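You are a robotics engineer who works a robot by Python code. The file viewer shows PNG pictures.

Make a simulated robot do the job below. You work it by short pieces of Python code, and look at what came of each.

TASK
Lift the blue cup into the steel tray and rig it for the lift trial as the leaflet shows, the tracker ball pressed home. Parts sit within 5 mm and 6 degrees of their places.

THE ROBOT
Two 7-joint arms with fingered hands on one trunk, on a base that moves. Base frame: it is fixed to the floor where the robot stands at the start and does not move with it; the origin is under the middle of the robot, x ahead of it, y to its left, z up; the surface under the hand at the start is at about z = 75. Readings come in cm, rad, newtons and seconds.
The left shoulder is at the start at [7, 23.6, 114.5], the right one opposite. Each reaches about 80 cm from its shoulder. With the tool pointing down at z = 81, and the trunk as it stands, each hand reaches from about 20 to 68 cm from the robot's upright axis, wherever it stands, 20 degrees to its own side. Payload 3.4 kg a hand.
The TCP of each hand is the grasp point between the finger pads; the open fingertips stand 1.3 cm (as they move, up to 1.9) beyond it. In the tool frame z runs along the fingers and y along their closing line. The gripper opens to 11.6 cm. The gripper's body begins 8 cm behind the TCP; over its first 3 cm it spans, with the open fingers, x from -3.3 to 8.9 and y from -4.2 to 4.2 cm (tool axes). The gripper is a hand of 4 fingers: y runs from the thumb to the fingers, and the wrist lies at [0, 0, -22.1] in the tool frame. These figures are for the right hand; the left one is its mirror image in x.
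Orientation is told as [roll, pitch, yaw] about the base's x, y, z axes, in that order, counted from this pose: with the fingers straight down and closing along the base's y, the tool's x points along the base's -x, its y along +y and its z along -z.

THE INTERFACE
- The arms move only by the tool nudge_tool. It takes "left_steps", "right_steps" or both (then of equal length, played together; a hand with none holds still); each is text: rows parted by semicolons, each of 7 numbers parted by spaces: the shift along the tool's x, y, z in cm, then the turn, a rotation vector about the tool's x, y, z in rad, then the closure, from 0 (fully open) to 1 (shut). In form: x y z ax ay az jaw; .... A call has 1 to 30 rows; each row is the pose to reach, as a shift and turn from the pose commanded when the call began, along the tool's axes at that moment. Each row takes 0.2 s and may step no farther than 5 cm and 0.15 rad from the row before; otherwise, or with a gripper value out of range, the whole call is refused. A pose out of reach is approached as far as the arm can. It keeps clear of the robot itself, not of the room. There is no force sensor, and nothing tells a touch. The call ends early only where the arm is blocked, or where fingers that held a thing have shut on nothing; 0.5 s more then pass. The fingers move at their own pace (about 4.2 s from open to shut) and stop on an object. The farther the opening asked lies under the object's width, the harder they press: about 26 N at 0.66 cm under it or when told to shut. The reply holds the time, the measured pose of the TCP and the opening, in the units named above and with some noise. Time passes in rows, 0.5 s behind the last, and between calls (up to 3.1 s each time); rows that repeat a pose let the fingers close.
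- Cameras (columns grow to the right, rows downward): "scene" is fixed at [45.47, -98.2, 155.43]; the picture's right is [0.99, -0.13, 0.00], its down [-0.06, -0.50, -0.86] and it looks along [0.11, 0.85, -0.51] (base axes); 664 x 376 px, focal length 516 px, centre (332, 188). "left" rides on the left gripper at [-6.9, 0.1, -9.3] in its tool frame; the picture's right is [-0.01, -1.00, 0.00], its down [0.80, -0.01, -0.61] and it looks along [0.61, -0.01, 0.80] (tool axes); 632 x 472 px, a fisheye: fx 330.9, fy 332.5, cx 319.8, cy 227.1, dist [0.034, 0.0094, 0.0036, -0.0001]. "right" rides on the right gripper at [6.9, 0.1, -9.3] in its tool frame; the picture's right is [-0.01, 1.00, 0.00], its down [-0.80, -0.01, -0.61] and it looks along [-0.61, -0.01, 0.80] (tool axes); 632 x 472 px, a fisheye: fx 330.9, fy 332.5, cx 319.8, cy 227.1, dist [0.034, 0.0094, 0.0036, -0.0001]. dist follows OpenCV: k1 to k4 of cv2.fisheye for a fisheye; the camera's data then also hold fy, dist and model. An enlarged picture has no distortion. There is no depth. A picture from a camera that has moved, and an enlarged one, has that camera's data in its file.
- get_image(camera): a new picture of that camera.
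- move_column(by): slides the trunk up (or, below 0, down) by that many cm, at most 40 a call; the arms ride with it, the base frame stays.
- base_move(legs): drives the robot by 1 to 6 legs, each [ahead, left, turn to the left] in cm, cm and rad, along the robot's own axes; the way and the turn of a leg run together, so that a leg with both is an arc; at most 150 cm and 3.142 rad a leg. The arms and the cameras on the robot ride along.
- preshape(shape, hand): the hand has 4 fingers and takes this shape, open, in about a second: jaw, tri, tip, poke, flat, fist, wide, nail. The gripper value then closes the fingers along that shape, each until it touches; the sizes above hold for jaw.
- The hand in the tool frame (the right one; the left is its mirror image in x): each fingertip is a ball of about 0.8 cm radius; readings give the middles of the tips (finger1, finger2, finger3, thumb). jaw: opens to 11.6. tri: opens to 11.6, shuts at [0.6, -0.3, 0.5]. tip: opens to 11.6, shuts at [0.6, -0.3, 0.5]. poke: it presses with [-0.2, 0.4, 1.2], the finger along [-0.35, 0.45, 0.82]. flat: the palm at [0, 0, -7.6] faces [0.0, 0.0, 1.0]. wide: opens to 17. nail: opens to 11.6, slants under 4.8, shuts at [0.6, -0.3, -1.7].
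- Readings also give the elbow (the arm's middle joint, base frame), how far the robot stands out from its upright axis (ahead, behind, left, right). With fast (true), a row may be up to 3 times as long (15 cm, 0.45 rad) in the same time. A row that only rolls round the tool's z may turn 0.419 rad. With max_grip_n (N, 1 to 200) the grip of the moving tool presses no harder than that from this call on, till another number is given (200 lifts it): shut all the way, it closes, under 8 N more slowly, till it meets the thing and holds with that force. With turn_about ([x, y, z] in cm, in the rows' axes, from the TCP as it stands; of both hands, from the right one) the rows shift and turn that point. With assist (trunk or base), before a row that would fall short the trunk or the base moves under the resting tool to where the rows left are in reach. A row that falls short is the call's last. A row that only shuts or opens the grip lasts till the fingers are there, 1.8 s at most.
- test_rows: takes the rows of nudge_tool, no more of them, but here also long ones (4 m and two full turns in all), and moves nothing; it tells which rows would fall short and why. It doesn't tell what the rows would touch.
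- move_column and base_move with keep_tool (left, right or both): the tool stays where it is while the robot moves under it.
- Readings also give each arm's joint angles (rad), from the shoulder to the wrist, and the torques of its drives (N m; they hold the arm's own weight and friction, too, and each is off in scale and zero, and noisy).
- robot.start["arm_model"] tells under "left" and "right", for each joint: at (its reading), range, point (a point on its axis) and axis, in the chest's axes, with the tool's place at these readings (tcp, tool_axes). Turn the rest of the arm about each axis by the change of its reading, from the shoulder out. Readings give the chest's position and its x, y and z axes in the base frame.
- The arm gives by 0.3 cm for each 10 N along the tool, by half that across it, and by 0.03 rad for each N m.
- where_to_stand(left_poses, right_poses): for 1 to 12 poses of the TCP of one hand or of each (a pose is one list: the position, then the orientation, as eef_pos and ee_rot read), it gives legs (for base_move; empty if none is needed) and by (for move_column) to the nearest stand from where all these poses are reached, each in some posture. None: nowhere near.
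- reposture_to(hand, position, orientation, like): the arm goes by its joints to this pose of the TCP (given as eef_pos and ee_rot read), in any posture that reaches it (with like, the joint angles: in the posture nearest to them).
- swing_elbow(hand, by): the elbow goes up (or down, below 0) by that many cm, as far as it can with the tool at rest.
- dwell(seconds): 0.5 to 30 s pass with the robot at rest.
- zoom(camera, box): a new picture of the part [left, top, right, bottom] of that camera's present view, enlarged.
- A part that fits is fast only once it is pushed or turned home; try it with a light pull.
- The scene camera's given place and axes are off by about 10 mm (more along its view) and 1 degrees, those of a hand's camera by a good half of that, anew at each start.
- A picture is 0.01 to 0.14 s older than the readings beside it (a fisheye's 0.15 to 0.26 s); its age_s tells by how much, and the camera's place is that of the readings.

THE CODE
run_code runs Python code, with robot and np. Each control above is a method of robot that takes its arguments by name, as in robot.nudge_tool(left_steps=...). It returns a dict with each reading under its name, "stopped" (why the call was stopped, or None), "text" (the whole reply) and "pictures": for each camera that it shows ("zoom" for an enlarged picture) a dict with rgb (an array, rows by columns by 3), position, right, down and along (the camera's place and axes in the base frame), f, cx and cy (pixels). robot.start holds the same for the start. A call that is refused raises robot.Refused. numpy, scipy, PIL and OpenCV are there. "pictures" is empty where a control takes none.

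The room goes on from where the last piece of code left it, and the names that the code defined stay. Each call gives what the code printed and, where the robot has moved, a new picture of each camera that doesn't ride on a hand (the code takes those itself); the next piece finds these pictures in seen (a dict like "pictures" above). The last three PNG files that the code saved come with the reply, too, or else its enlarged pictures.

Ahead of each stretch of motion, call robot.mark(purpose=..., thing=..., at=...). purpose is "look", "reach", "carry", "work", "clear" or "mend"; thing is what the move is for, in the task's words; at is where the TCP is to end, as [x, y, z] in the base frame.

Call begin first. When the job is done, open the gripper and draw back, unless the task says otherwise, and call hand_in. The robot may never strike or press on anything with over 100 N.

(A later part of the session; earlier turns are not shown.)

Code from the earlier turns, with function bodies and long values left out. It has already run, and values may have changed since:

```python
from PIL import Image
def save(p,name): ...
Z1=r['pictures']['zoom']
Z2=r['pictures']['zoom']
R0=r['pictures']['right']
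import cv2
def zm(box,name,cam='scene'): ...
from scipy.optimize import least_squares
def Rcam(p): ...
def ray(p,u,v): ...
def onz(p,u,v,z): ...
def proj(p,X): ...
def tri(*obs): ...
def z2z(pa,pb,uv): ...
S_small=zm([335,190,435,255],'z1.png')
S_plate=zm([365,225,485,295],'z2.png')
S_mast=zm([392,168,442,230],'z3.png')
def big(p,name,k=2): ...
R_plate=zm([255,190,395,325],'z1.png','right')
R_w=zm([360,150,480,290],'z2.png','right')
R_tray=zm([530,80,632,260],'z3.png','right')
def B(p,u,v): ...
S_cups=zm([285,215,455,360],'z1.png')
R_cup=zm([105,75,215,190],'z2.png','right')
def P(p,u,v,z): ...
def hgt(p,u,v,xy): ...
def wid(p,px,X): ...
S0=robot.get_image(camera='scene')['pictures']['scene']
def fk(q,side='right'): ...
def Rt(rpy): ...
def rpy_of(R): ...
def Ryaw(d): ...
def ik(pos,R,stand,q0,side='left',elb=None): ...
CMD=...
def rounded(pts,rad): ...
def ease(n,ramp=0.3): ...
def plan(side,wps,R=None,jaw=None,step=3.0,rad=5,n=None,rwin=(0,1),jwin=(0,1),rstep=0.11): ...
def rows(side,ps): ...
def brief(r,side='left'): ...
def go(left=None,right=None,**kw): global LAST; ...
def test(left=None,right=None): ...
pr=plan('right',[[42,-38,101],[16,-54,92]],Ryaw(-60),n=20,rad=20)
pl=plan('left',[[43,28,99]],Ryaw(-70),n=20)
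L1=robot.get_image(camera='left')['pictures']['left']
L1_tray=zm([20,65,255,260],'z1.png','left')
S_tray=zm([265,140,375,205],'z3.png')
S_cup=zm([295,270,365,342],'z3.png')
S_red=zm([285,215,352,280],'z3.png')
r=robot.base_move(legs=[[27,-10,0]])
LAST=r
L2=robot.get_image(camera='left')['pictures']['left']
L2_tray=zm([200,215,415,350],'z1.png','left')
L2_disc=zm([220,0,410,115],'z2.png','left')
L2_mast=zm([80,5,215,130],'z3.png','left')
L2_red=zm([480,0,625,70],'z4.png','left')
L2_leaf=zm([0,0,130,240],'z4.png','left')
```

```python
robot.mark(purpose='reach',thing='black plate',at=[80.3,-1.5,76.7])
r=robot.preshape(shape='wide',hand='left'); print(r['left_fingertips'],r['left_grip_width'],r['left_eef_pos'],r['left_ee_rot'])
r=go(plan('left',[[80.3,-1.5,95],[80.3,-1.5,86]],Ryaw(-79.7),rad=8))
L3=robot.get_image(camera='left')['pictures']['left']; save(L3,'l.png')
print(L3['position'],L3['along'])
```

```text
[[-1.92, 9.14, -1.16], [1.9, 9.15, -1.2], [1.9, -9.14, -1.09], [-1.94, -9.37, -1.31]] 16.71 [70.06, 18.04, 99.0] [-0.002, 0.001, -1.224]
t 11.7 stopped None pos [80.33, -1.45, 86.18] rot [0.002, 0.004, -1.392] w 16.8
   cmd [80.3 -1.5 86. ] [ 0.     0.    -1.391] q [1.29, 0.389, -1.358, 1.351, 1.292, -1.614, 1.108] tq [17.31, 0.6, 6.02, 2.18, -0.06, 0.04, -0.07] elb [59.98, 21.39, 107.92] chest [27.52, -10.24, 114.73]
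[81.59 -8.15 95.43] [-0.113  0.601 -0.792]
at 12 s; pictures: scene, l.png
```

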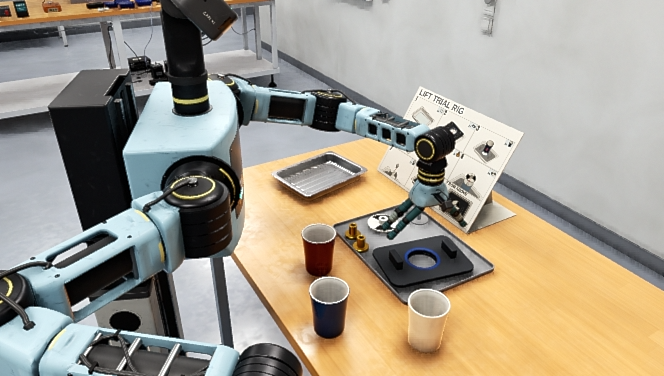

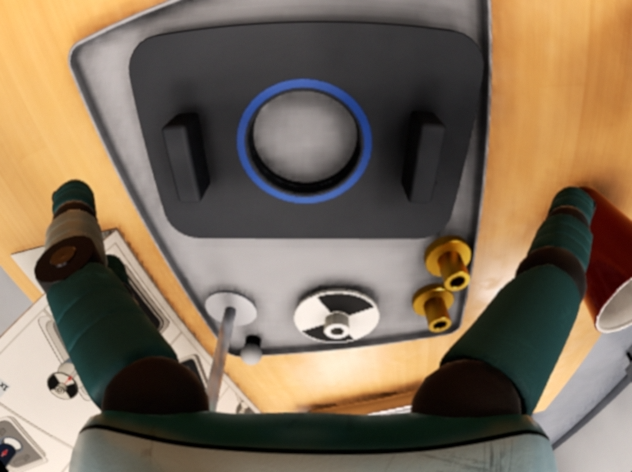

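```python
L3_plate=zm([150,60,460,240],'z1.png','left')
L3_all=zm([120,10,495,245],'z1.png','left')
L3_disc=zm([285,230,480,350],'z2.png','left')
L3_mast=zm([180,280,290,410],'z2.png','left')
S_hand=zm([375,175,485,280],'z3.png')
def gam(p,name,k=2,g=0.6):
    im=(255*(np.asarray(p['rgb'])/255.)**g).astype(np.uint8); im=Image.fromarray(im); im.resize((im.width*k,im.height*k),Image.BICUBIC).save(name)
gam(L3_plate,'z1.png');big(L3_disc,'z2.png');big(S_hand,'z3.png')
print(LAST['left_fingertips'])
```

```text
[[-1.92, 9.14, -1.16], [1.9, 9.15, -1.2], [1.93, -9.48, -1.43], [-1.87, -9.53, -1.34]]
at 12 s; pictures: z1.png, z2.png, z3.png
```

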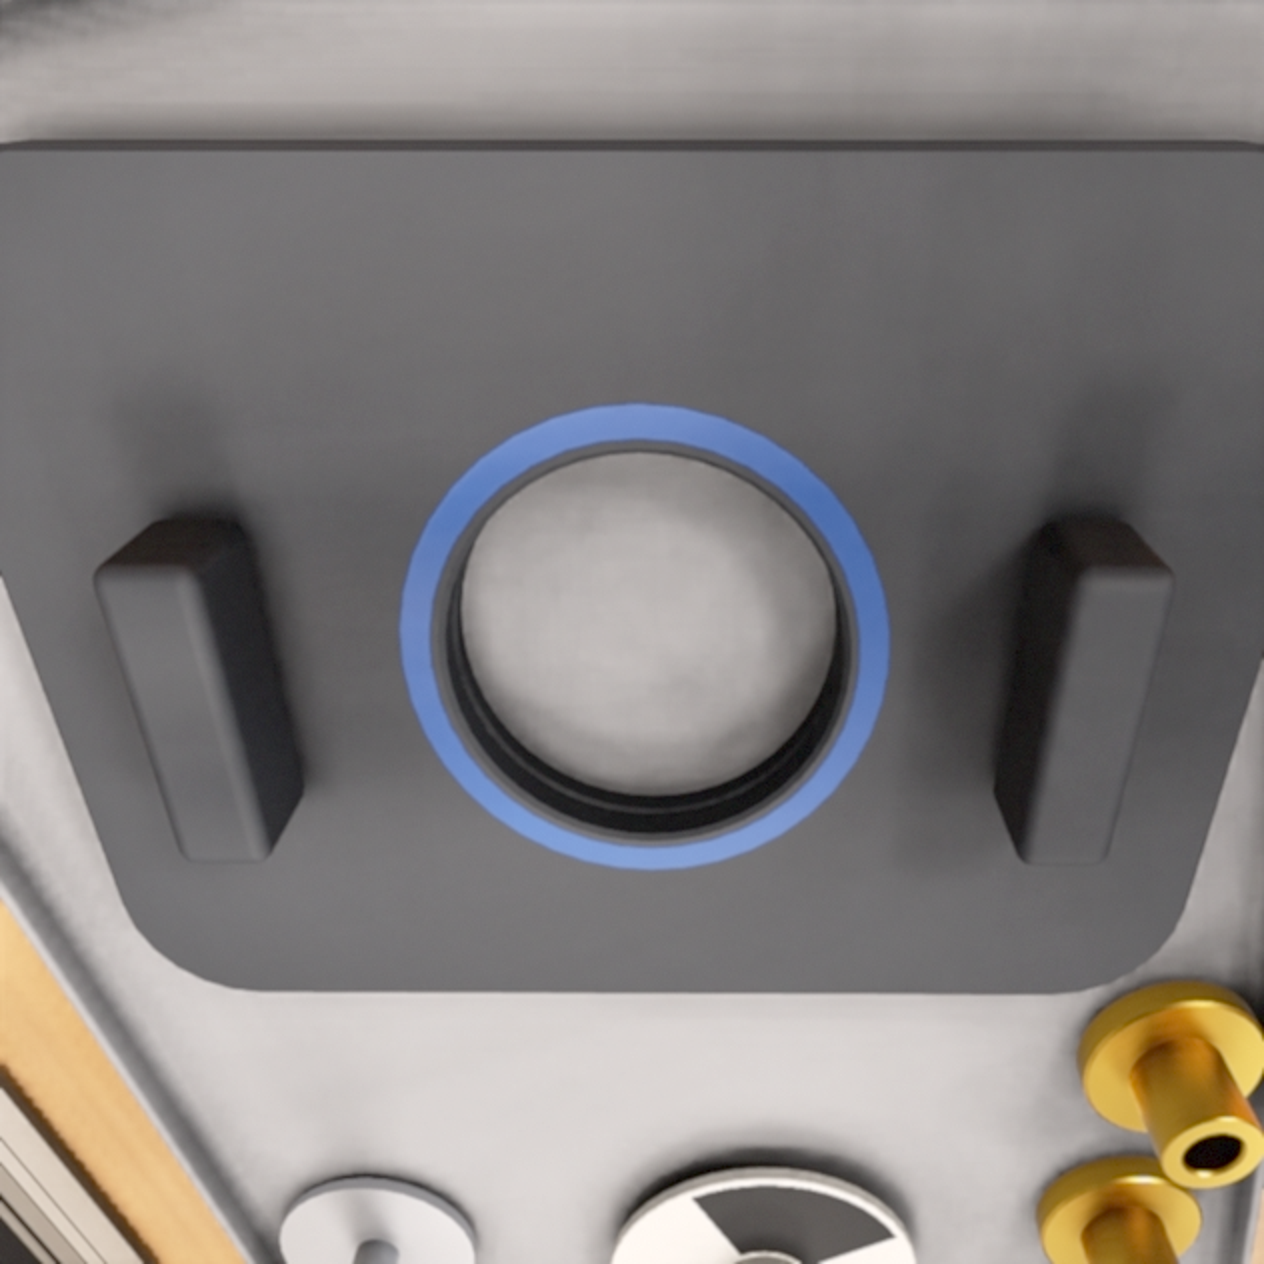

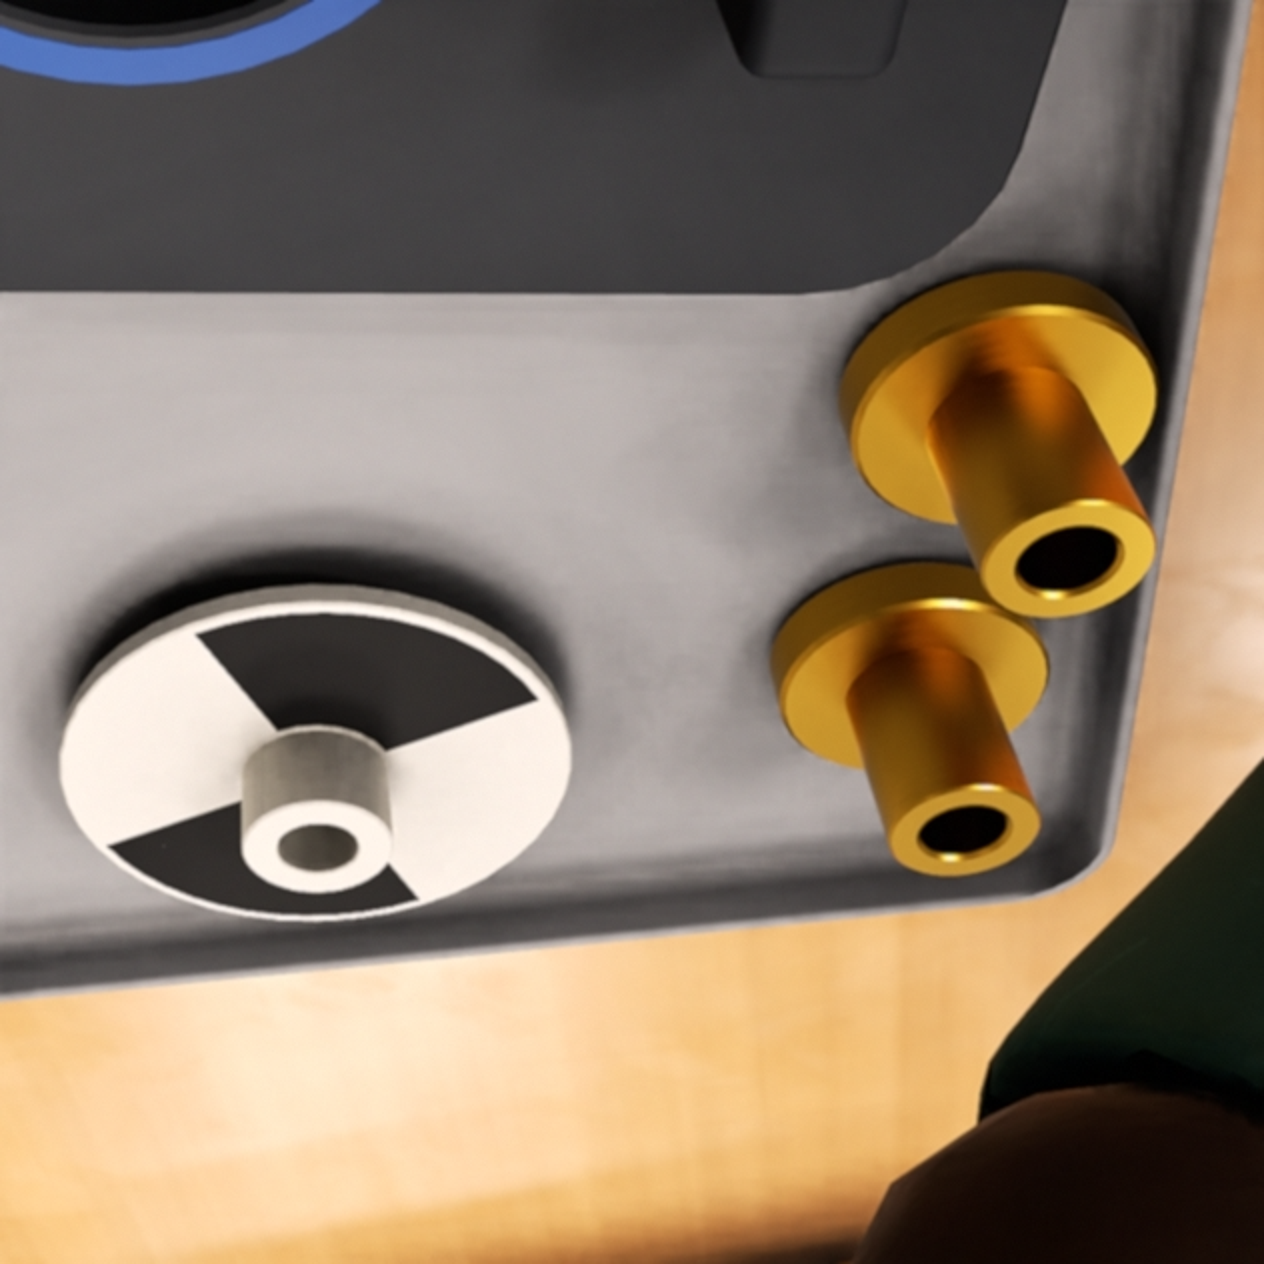

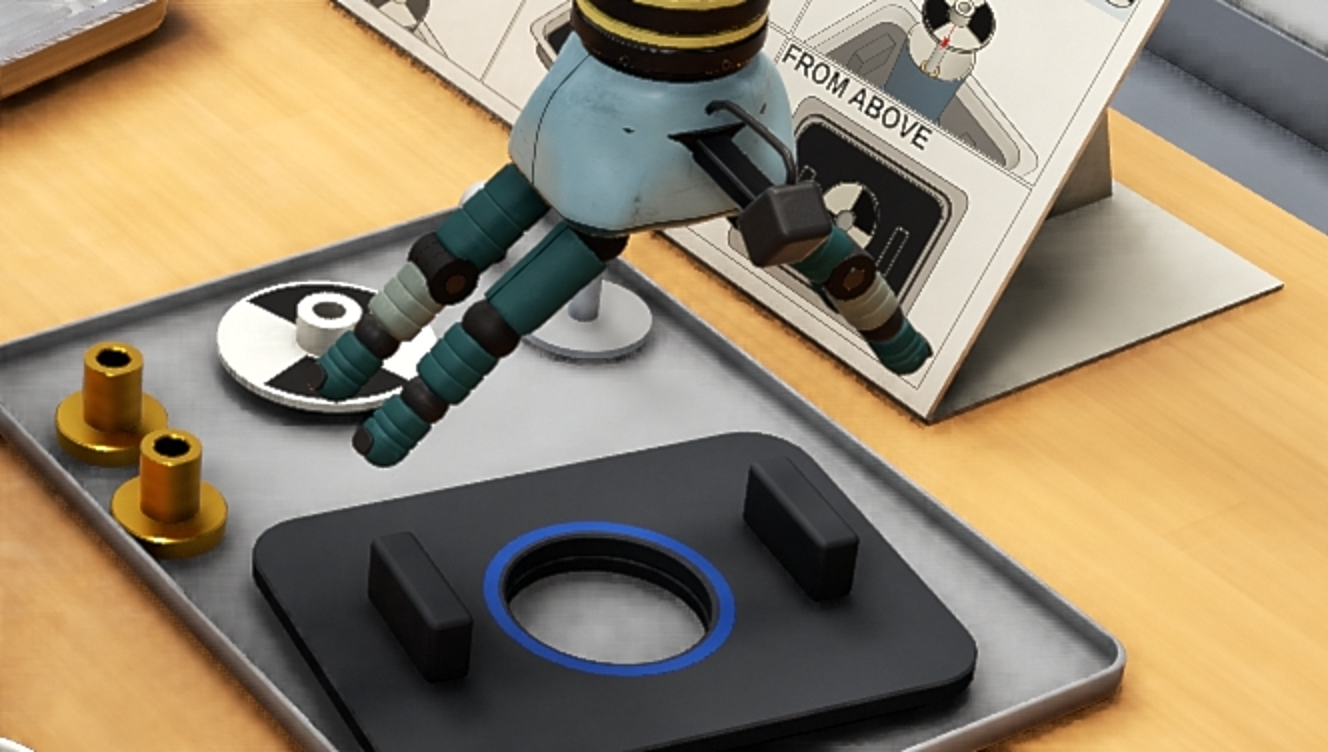

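```python
big(L3_mast,'z1.png'); big(L1_tray,'z2.png'); big(S_tray,'z3.png')
```

```text
at 12 s; pictures: z1.png, z2.png, z3.png
```

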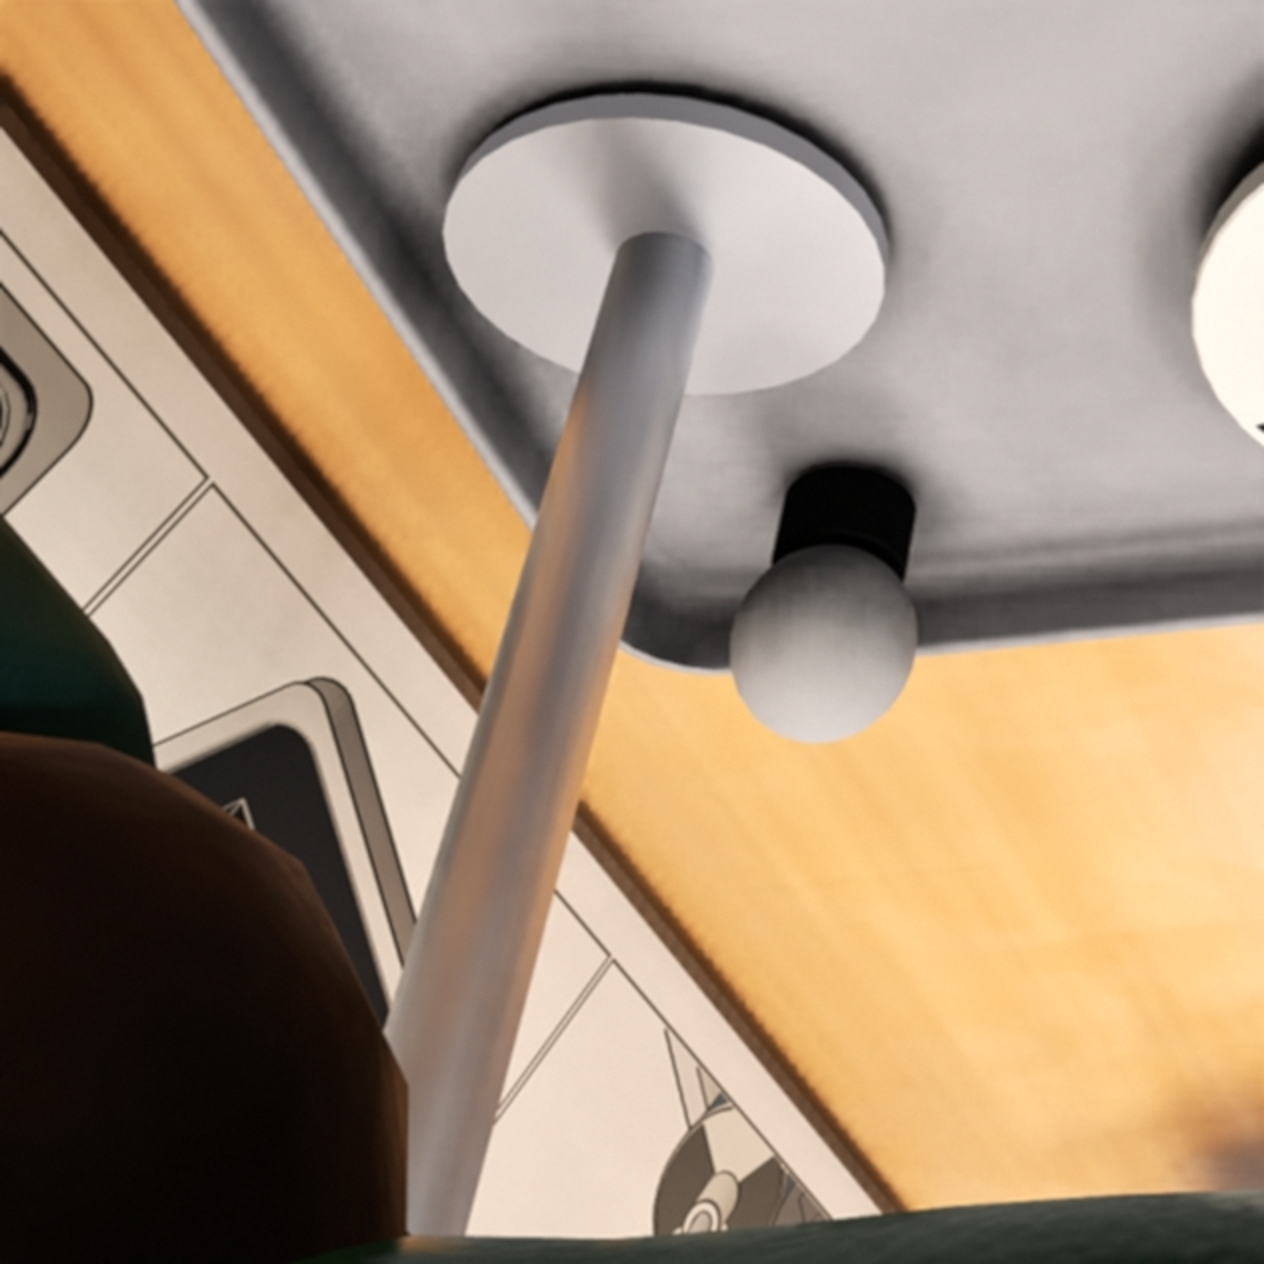

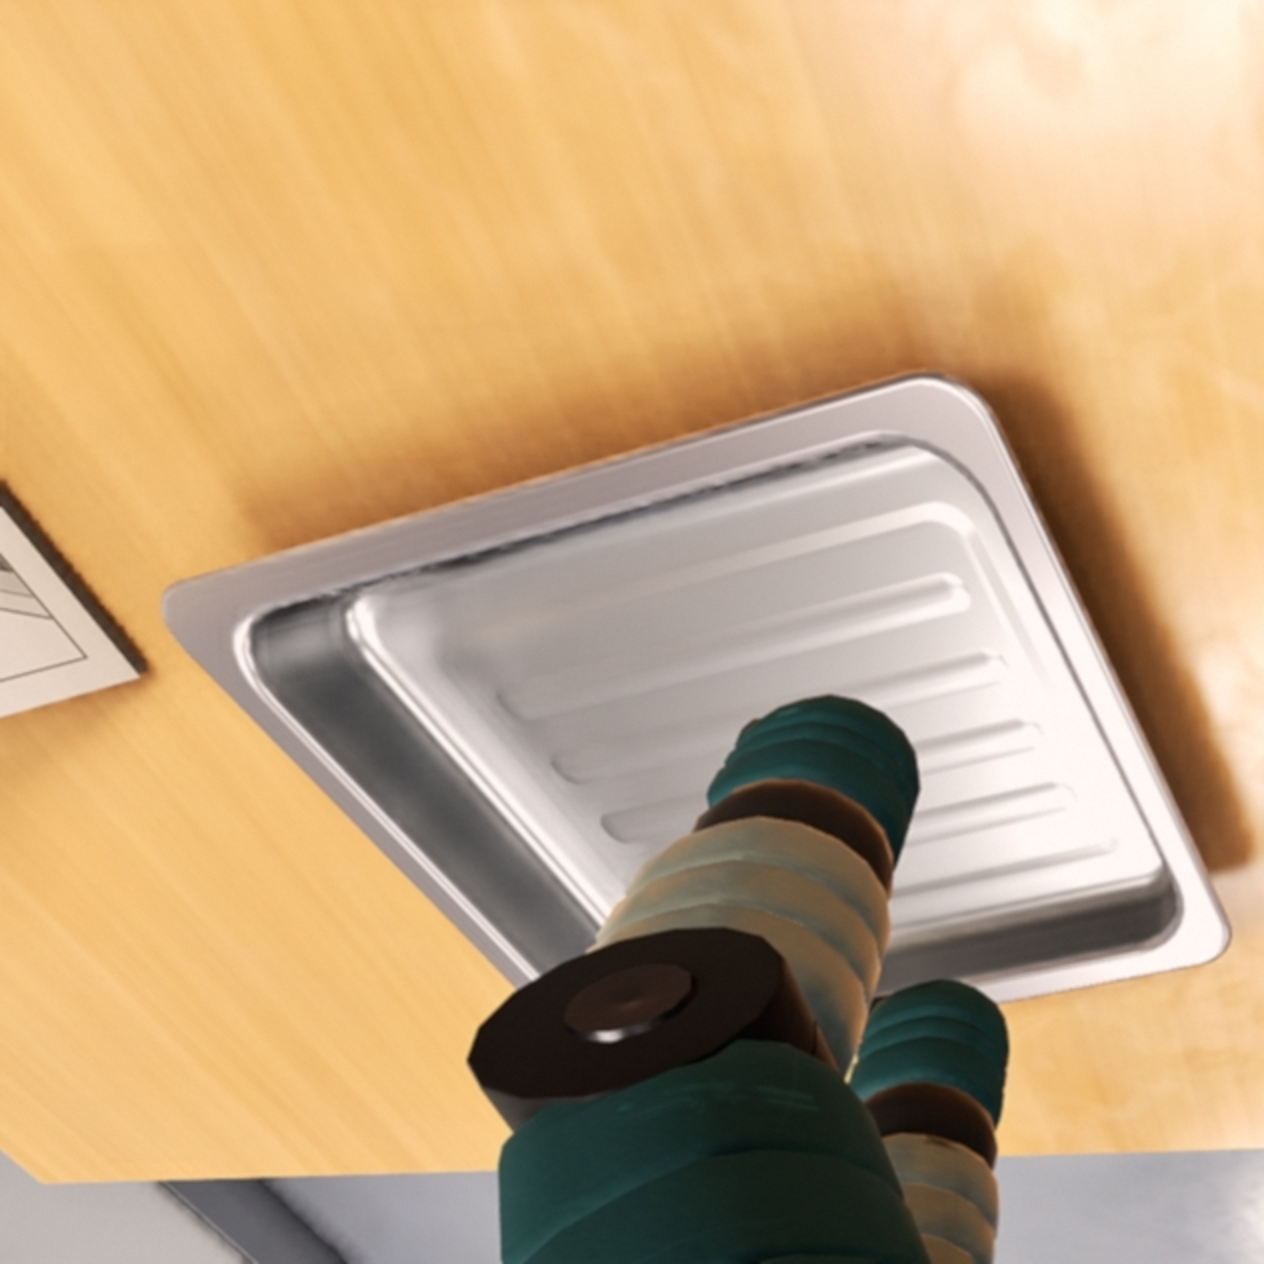

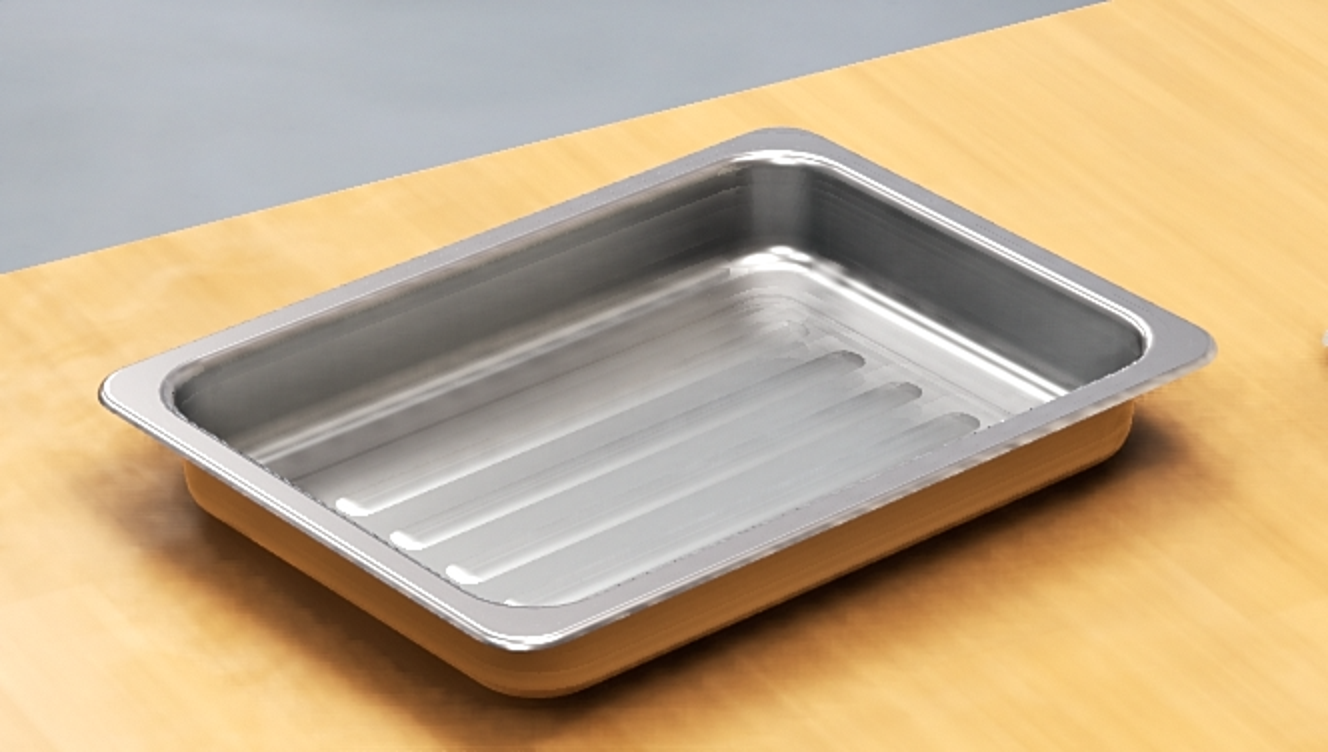

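```python
from scipy.ndimage import map_coordinates, gaussian_filter
PAR={}; PRI={}; OBS=[]; VIEW={}
def addpar(n,v,sd=None):
    PAR[n]=np.array(v,float).ravel()
    if sd is not None: PRI[n]=(PAR[n].copy(),np.array(sd,float)*np.ones(len(PAR[n])))
addpar('m_scene',np.zeros(6),[0.8,0.8,1.5,.015,.015,.015]); addpar('m_right',np.zeros(6),[.4,.4,.6,.008,.008,.008]); addpar('m_left',np.zeros(6),[.4,.4,.6,.008,.008,.008])
def tag(cam,stop,*ps,sd=0.07):
    if stop and 's_'+stop not in PAR: addpar('s_'+stop,np.zeros(6),[sd,sd,sd,.002,.002,.002])
    for p in ps: p['cam']=cam; p['stop']=stop
tag('scene',None,S0,Z1,Z2,S_small,S_plate,S_mast,S_cups,S_tray,S_cup,S_red,S_hand)
tag('right',None,R0,R_plate,R_w,R_tray,R_cup)
tag('left','L1',L1,L1_tray,sd=0.15); tag('left','L2',L2,L2_tray,L2_disc,L2_mast,L2_red,L2_leaf); tag('left','L3',L3,L3_plate,L3_all,L3_disc,L3_mast)
def orth(R):
    U,_,Vt=np.linalg.svd(R); return U@Vt
def cor(p,par=None):
    par=par or PAR
    if '_R' not in p: p['_R']=orth(Rcam(p))
    R=p['_R']; e=par['m_'+p['cam']].copy()
    if p.get('stop'): e=e+par['s_'+p['stop']]
    R2=R@cv2.Rodrigues(e[3:])[0]; q=dict(p); q['position']=np.array(p['position'])+R@e[:3]; q['right'],q['down'],q['along']=R2.T; return q
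def rays(p,uv):
    uv=np.atleast_2d(uv); d=np.c_[(uv[:,0]-p['cx'])/p['f'],(uv[:,1]-p['cy'])/p['f'],np.ones(len(uv))]@Rcam(p).T; return d
def onzs(p,uv,z):
    d=rays(p,uv); return p['position']+d*((z-p['position'][2])/d[:,2])[:,None]
# shape: (cx,cy,z,yaw,hx,hy,r) rounded rectangle; circle when hx=hy=r
def sdf(sh,X):
    cx,cy,z,a,hx,hy,r=sh; c,s=np.cos(a),np.sin(a); dx,dy=X[:,0]-cx,X[:,1]-cy
    qx,qy=np.abs(c*dx+s*dy)-(hx-r),np.abs(-s*dx+c*dy)-(hy-r)
    return np.hypot(np.maximum(qx,0),np.maximum(qy,0))+np.minimum(np.maximum(qx,qy),0)-r
def outline(sh,n=120):
    cx,cy,z,a,hx,hy,r=sh; pts=[]
    for k,(sx,sy) in enumerate([(1,1),(-1,1),(-1,-1),(1,-1)]):
        for t in np.linspace(k*np.pi/2,(k+1)*np.pi/2,40): pts.append([sx*(hx-r)+r*np.cos(t),sy*(hy-r)+r*np.sin(t)])
    pts=np.array(pts+[pts[0]]); d=np.r_[0,np.cumsum(np.linalg.norm(np.diff(pts,axis=0),axis=1))]; s=np.linspace(0,d[-1],n,endpoint=False)
    x,y=np.interp(s,d,pts[:,0]),np.interp(s,d,pts[:,1]); c,s=np.cos(a),np.sin(a)
    return np.c_[cx+c*x-s*y,cy+s*x+c*y,np.full(n,z)]
def circ(x,y,z,r): return (x,y,z,0,r,r,r)
def curve_res(p,uv,sh):
    f=lambda w: sdf(sh,onzs(p,w,sh[2])); d=f(uv); g=np.hypot(f(uv+[.5,0])-d,f(uv+[0,.5])-d)*2; return d/np.maximum(g,1e-6)
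def U2(l): return (np.array(l,float).reshape(-1,2)+0.5)/2-0.5
def opt(fn,*obs,sd=0.7):
    for p,u,v in obs: OBS.append(dict(t='pt',fn=fn,p=p,uv=U2([u,v]),sd=sd))
def ocv(fn,p,uv,sd=0.7): OBS.append(dict(t='cv',fn=fn,p=p,uv=np.array(uv,float),sd=sd*max(1,np.sqrt(len(uv)/8))))
def res1(o,par,cache=None):
    if o['t']=='fn': return np.atleast_1d(o['fn'](par))
    k=id(o['p'])
    if cache is None: cache={}
    if k not in cache: cache[k]=cor(o['p'],par)
    p=cache[k]
    if o['t']=='pt': return (proj(p,o['fn'](par))-o['uv']).ravel()
    return curve_res(p,o['uv'],o['fn'](par))
def solve(names=None,obs=None,show=True):
    names=names or list(PAR); obs=obs or OBS
    idx=np.cumsum([0]+[len(PAR[n]) for n in names])
    def un(x):
        par=dict(PAR); par.update({n:x[idx[i]:idx[i+1]] for i,n in enumerate(names)}); return par
    def f(x):
        par=un(x); c={}
        a=np.concatenate([res1(o,par,c)/o['sd'] for o in obs]); a=np.sign(a)*np.sqrt(2*4*(np.sqrt(1+a*a/4)-1))
        return np.concatenate([a]+[(par[n]-PRI[n][0])/PRI[n][1] for n in names if n in PRI])
    s=least_squares(f,np.concatenate([PAR[n] for n in names]),x_scale='jac',max_nfev=25)
    PAR.update(un(s.x)); sd=np.sqrt(np.diag(np.linalg.pinv(s.jac.T@s.jac)))
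    if show:
        print('cost',round(s.cost,1),'n',len(s.fun))
        for i,n in enumerate(names):
            if show is True or n in show: print(n,np.array2string(PAR[n],precision=4),'+-',sd[idx[i]:idx[i+1]])
def snap(p,uv,w=6,feat=None,sign=0,closed=True,thr=0):
    im=np.asarray(p['rgb']).astype(float)
    if feat is not None: im=feat(im)[...,None]
    im=gaussian_filter(im,(0.8,0.8,0))
    t=(np.roll(uv,-1,0)-np.roll(uv,1,0)) if closed else np.gradient(uv,axis=0)
    n=np.c_[t[:,1],-t[:,0]]; n/=np.linalg.norm(n,axis=1)[:,None]
    if np.sum(n*(uv-uv.mean(0)))<0: n=-n
    s=np.arange(-w,w+.01,.25); out=[]
    for a,b in zip(uv,n):
        q=a+s[:,None]*b
        if q.min()<1 or q[:,0].max()>im.shape[1]-2 or q[:,1].max()>im.shape[0]-2: continue
        v=np.stack([map_coordinates(im[...,c],[q[:,1],q[:,0]],order=1) for c in range(im.shape[2])],1); g=np.gradient(gaussian_filter(v,(2,0)),axis=0)*4
        g=np.linalg.norm(g,axis=1) if sign==0 else sign*g.sum(1); k=g.argmax()
        if 1<k<len(s)-2 and g[k]>thr: out.append(q[k])
    return np.array(out)
def draw(p,name,curves=(),pts=(),k=2,g=1.0):
    im=(255*(np.asarray(p['rgb'])/255.)**g).astype(np.uint8); im=cv2.resize(im,None,fx=k,fy=k,interpolation=cv2.INTER_CUBIC); q=cor(p) if 'cam' in p else p
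    for C in curves:
        for u,v in (proj(q,C)+.5)*k-.5: cv2.circle(im,(int(round(u)),int(round(v))),1,(0,255,0),-1)
    for C in pts:
        for u,v in (np.array(C)+.5)*k-.5: cv2.circle(im,(int(round(u)),int(round(v))),2,(255,0,0),-1)
    if name: Image.fromarray(im).save(name)
    return im
addpar('w1',[66.6,6.4]);addpar('w2',[65.5,12.1]);addpar('wz',[78.5]);addpar('disc',[74.4,15.5,76.3,np.radians(38.7),3.9,77.8]);addpar('mast',[84.5,17,75.6,88.5]);addpar('ball',[82,22.5,77.2])
opt(lambda P:np.r_[P['w1'],P['wz']],(S_small,389,548),(R_w,325,480),(L2_disc,1147,165),(L3_disc,1067,559))
opt(lambda P:np.r_[P['w2'],P['wz']],(S_small,296,405),(R_w,712,418),(L2_disc,1018,683),(L3_disc,963,830))
def dc(k): return lambda P:P['disc'][:3]+P['disc'][4]*np.array([np.cos(P['disc'][3]+k*np.pi/2),np.sin(P['disc'][3]+k*np.pi/2),0])
opt(dc(2),(S_small,537,446),(R_w,662,641),(L2_disc,613,582),(L3_disc,539,699))
opt(dc(3),(S_small,777,441),(R_w,571,884),(L2_disc,257,387),(L3_disc,196,634))
opt(dc(0),(S_small,741,308),(L2_disc,150,778),(L3_disc,107,846))
opt(dc(1),(S_small,510,313),(L2_disc,475,936),(L3_disc,419,899))
opt(lambda P:P['disc'][[0,1,5]],(S_small,644,327),(L2_disc,363,697),(L3_disc,318,847))
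opt(lambda P:P['mast'][[0,1,3]],(S_mast,738,117),(L2_mast,299,708))
opt(lambda P:P['mast'][:3],(S_mast,685,614),(L2_mast,893,580),(L3_mast,664,258),sd=1.5)
opt(lambda P:P['ball'],(S_small,901,165),(L2_mast,999,1026),(L3_mast,824,644))
addpar('lf1',[88,22,76]);addpar('lf2',[83,35,76]);addpar('lf3',[79,47,75.3])
opt(lambda P:P['lf1'],(S_mast,858,466),(L2_mast,499,812),(L3_mast,210,481),sd=1)
opt(lambda P:P['lf2'],(S_mast,511,221),(L3_mast,611,957),sd=1)
opt(lambda P:P['lf3'],(S_mast,178,20),(L1_tray,139,678),sd=1.2)
addpar('tray',[60,42.5,78.5,np.radians(33),12.6,9.6,1.5])
tf=lambda P:tuple(P['tray'])
ocv(tf,S_tray,U2([200,338, 400,263, 700,149, 880,163, 1000,223, 1150,300, 780,126, 1217,348, 98,395, 150,437, 300,531, 450,626, 650,613, 900,503,1100,414]),sd=1.2)
ocv(tf,L2_tray,U2([200,481, 600,408, 1000,334, 1152,400, 1173,600, 1196,790, 1100,858, 800,897, 450,945, 290,885, 200,742, 110,600]),sd=1.2)
ocv(tf,L1_tray,U2([250,560, 600,462, 880,383, 1010,440, 1100,640, 1210,885, 1150,975, 1030,997, 500,963, 350,811, 200,661]),sd=1.2)
ocv(tf,R_tray,U2([450,408, 800,235, 1200,39, 349,560, 385,850, 418,1100, 550,1131, 850,1020, 1150,912]),sd=1.5)
PRI['tray']=(PAR['tray'].copy(),np.array([9,9,9,1,9,9,.2]))
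addpar('plate',[80.3,-1.5,76.6,np.radians(10.3),10.6,7.7,2.2]); addpar('ringr',[4.2]); PRI['plate']=(PAR['plate'].copy(),np.array([9,9,9,1,9,9,1]))
blue=lambda im: im[...,2]-im[...,0]
def blue_ring(p):
    m=(blue(np.asarray(p['rgb']).astype(float))>60).astype(np.uint8); cs,_=cv2.findContours(m,cv2.RETR_EXTERNAL,cv2.CHAIN_APPROX_NONE); c=max(cs,key=cv2.contourArea)[:,0].astype(float)
    return snap(p,c[::len(c)//50],3,blue,-1)
for p in (S_plate,R_plate,L3_plate): ocv(lambda P:circ(*P['plate'][:3],P['ringr'][0]),p,blue_ring(p),sd=0.5)
import time;t=time.time();solve();print(time.time()-t)
print([round(float(np.sqrt(np.mean(res1(o,PAR)**2))),1) for o in OBS])
draw(L3_all,'z1.png',[outline(PAR['plate'],300)],g=0.7)
draw(L2_tray,'z2.png',[outline(PAR['tray'],300)])
```

```text
cost 22.2 n 338
m_scene [-0.12   -0.0978  1.1411  0.0065  0.0085 -0.0007] +- [0.378 0.353 0.466 0.002 0.003 0.002]
m_right [ 0.656   0.1256  0.228  -0.004   0.0059 -0.0058] +- [0.28  0.286 0.329 0.002 0.003 0.003]
m_left [ 0.1128 -0.3184 -0.6172  0.0028 -0.0049  0.0054] +- [0.295 0.293 0.354 0.002 0.003 0.003]
s_L1 [-0.077   0.0078 -0.1236 -0.0004 -0.0003  0.0004] +- [0.117 0.119 0.117 0.002 0.002 0.002]
s_L2 [ 0.066   0.029   0.0466 -0.0009 -0.0012  0.0007] +- [0.058 0.06  0.053 0.002 0.002 0.002]
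s_L3 [-0.0458 -0.0405 -0.0281  0.0014  0.0011 -0.0008] +- [0.062 0.065 0.055 0.002 0.002 0.002]
w1 [67.4283  7.4866] +- [0.295 0.302]
w2 [66.3383 13.1983] +- [0.301 0.308]
wz [78.4966] +- [0.36]
disc [75.2508 16.7974 76.147   0.6938  3.9597 77.5053] +- [0.316 0.322 0.365 0.004 0.016 0.364]
mast [85.7455 18.2577 75.5063 88.5977] +- [0.335 0.336 0.372 0.355]
ball [83.2563 23.6719 77.1215] +- [0.338 0.344 0.368]
lf1 [91.4205 23.5574 75.8083] +- [0.354 0.357 0.373]
lf2 [86.2803 36.1141 75.6966] +- [0.366 0.48  0.403]
lf3 [80.4714 49.0231 75.0626] +- [0.389 0.428 0.399]
tray [61.1312 44.89   77.6866  0.5832 12.7479  9.5716  1.6535] +- [0.349 0.371 0.374 0.004 0.057 0.051 0.136]
plate [81.1664 -0.4741 76.666   0.1798 10.6     7.7     2.2   ] +- [0.308 0.311 0.362 1.    9.    9.    1.   ]
ringr [4.2414] +- [0.017]
2.7384932041168213
[0.3, 0.3, 0.1, 0.1, 0.3, 0.5, 0.4, 0.1, 0.3, 0.5, 0.2, 0.4, 0.0, 0.2, 0.2, 0.3, 0.6, 0.3, 0.2, 0.2, 0.6, 0.2, 0.2, 0.3, 0.1, 0.3, 0.2, 0.8, 1.3, 0.3, 0.2, 0.0, 0.1, 0.4, 0.6, 0.3, 0.0, 0.0, 0.8, 0.7, 1.0, 0.7, 0.8, 0.7, 0.2, 0.2, 0.1]
at 12 s; pictures: z1.png, z2.png
```

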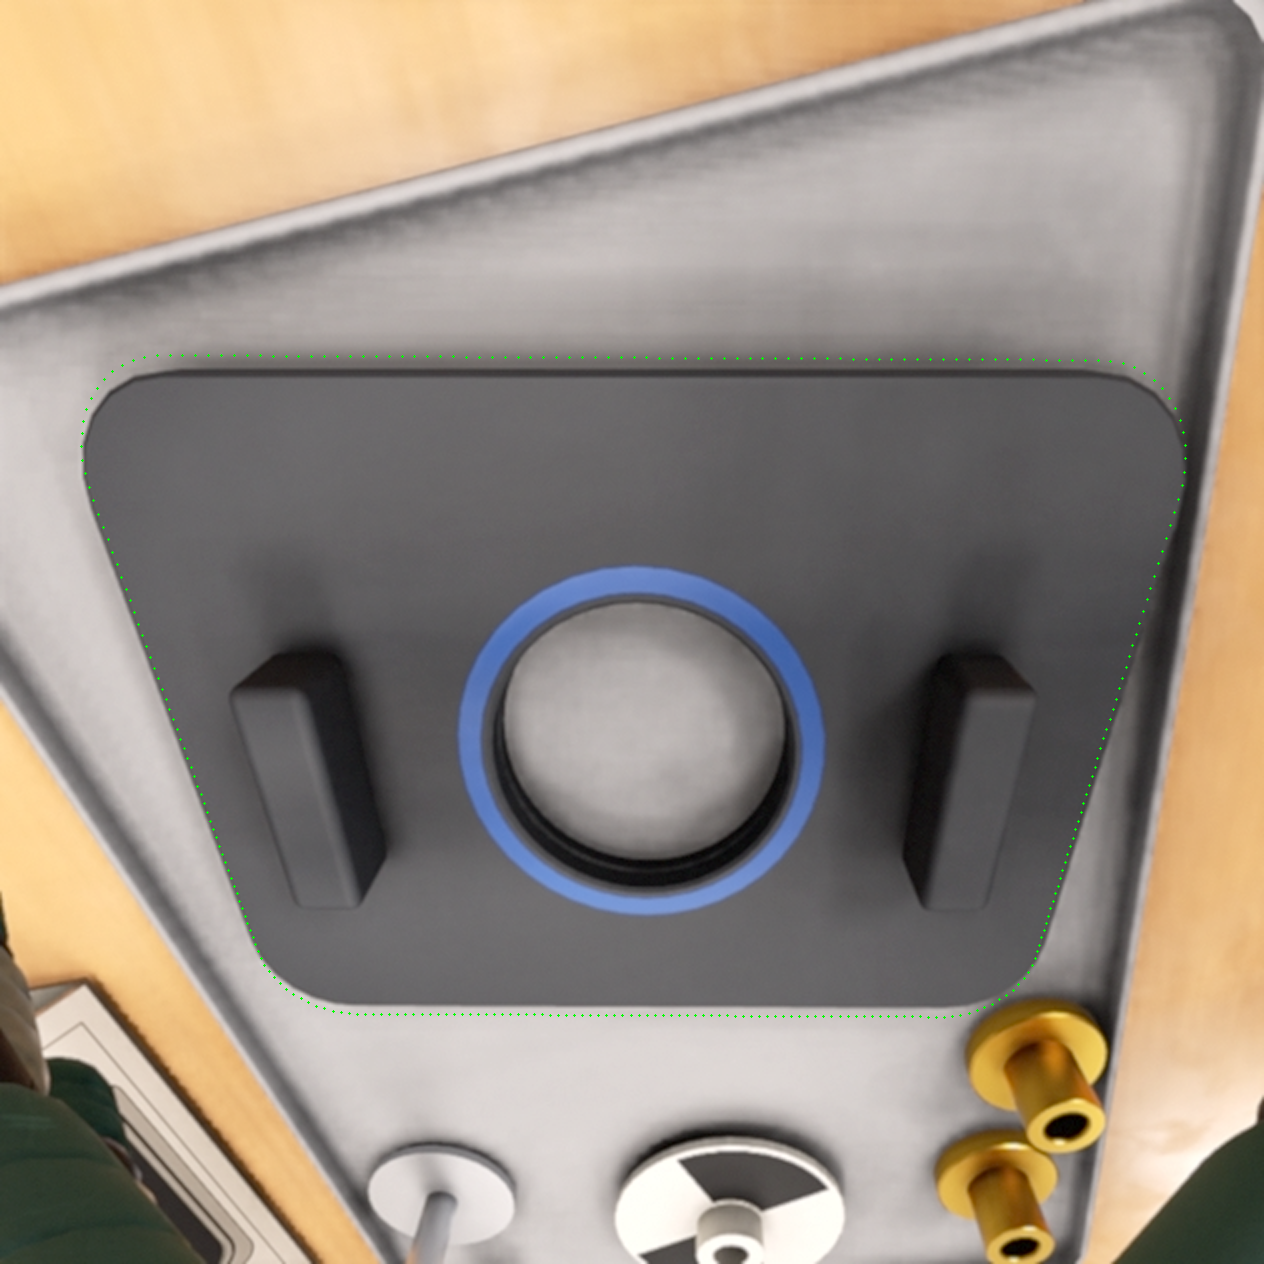

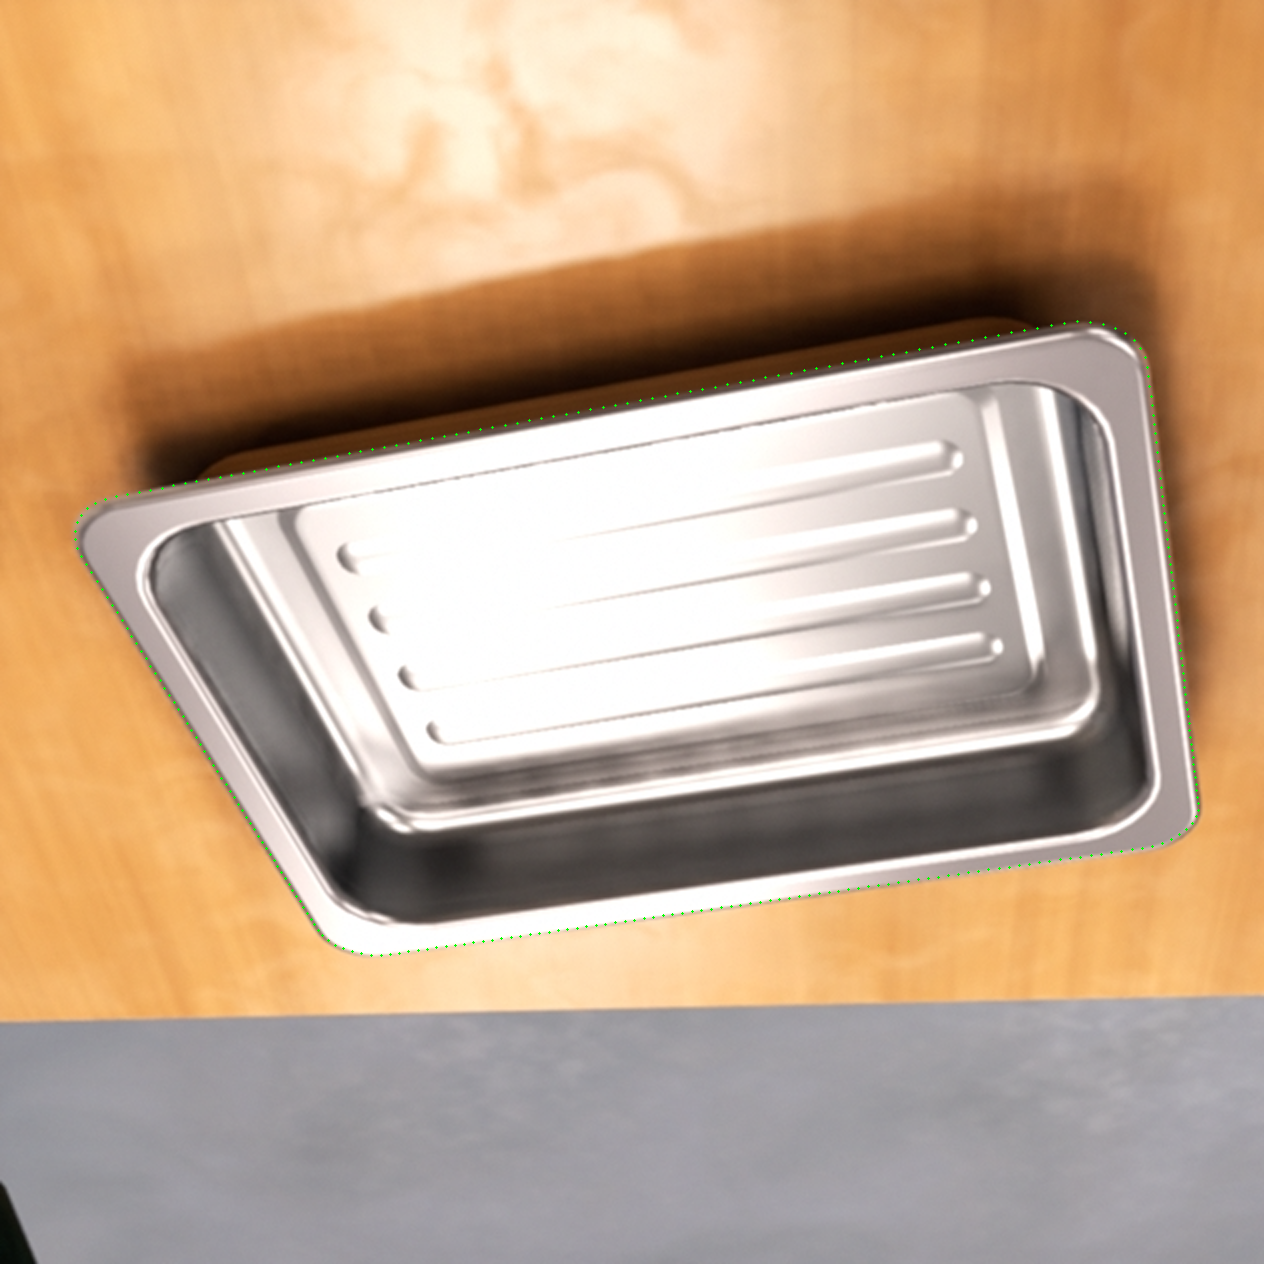

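```python
def toolpose(r,side='left'): return np.array(r[side+'_eef_pos']),Rt(r[side+'_ee_rot'])
def tips(r,side='left'):
    p,R=toolpose(r,side); return p+np.array(r[side+'_fingertips'])@R.T
def sph(p,c,rad,n=40):
    q=cor(p); d=np.array(c)-q['position']; D=np.linalg.norm(d); d/=D; a=np.cross(d,[0.3,0.2,1]);a/=np.linalg.norm(a);b=np.cross(d,a)
    t=np.linspace(0,2*np.pi,n,endpoint=False); r2=rad/np.sqrt(1-(rad/D)**2); return c+r2*(np.cos(t)[:,None]*a+np.sin(t)[:,None]*b)
RD3=LAST
L3_f1=zm([30,160,120,250],'z4.png','left');L3_f2=zm([525,165,615,255],'z4.png','left');tag('left','L3',L3_f1,L3_f2)
T=tips(RD3);print(T)
draw(S_hand,'z1.png',[sph(S_hand,c,0.8) for c in T])
im=np.hstack([draw(p,None,[sph(p,c,0.8,80) for c in T],k=1,g=0.7) for p in (L3_f1,L3_f2)]);Image.fromarray(im).save('z2.png')
c=robot.start; cc=dict(Z2); T0=tips(robot.start,'right')
draw(Z2,'z3.png',[sph(Z2,c,0.8) for c in T0])
```

```text
[[89.664 -1.719 87.351]
 [88.995  2.042 87.406]
 [70.656 -1.243 87.599]
 [71.283 -4.991 87.493]]
at 12 s; pictures: z1.png, z2.png, z3.png
```

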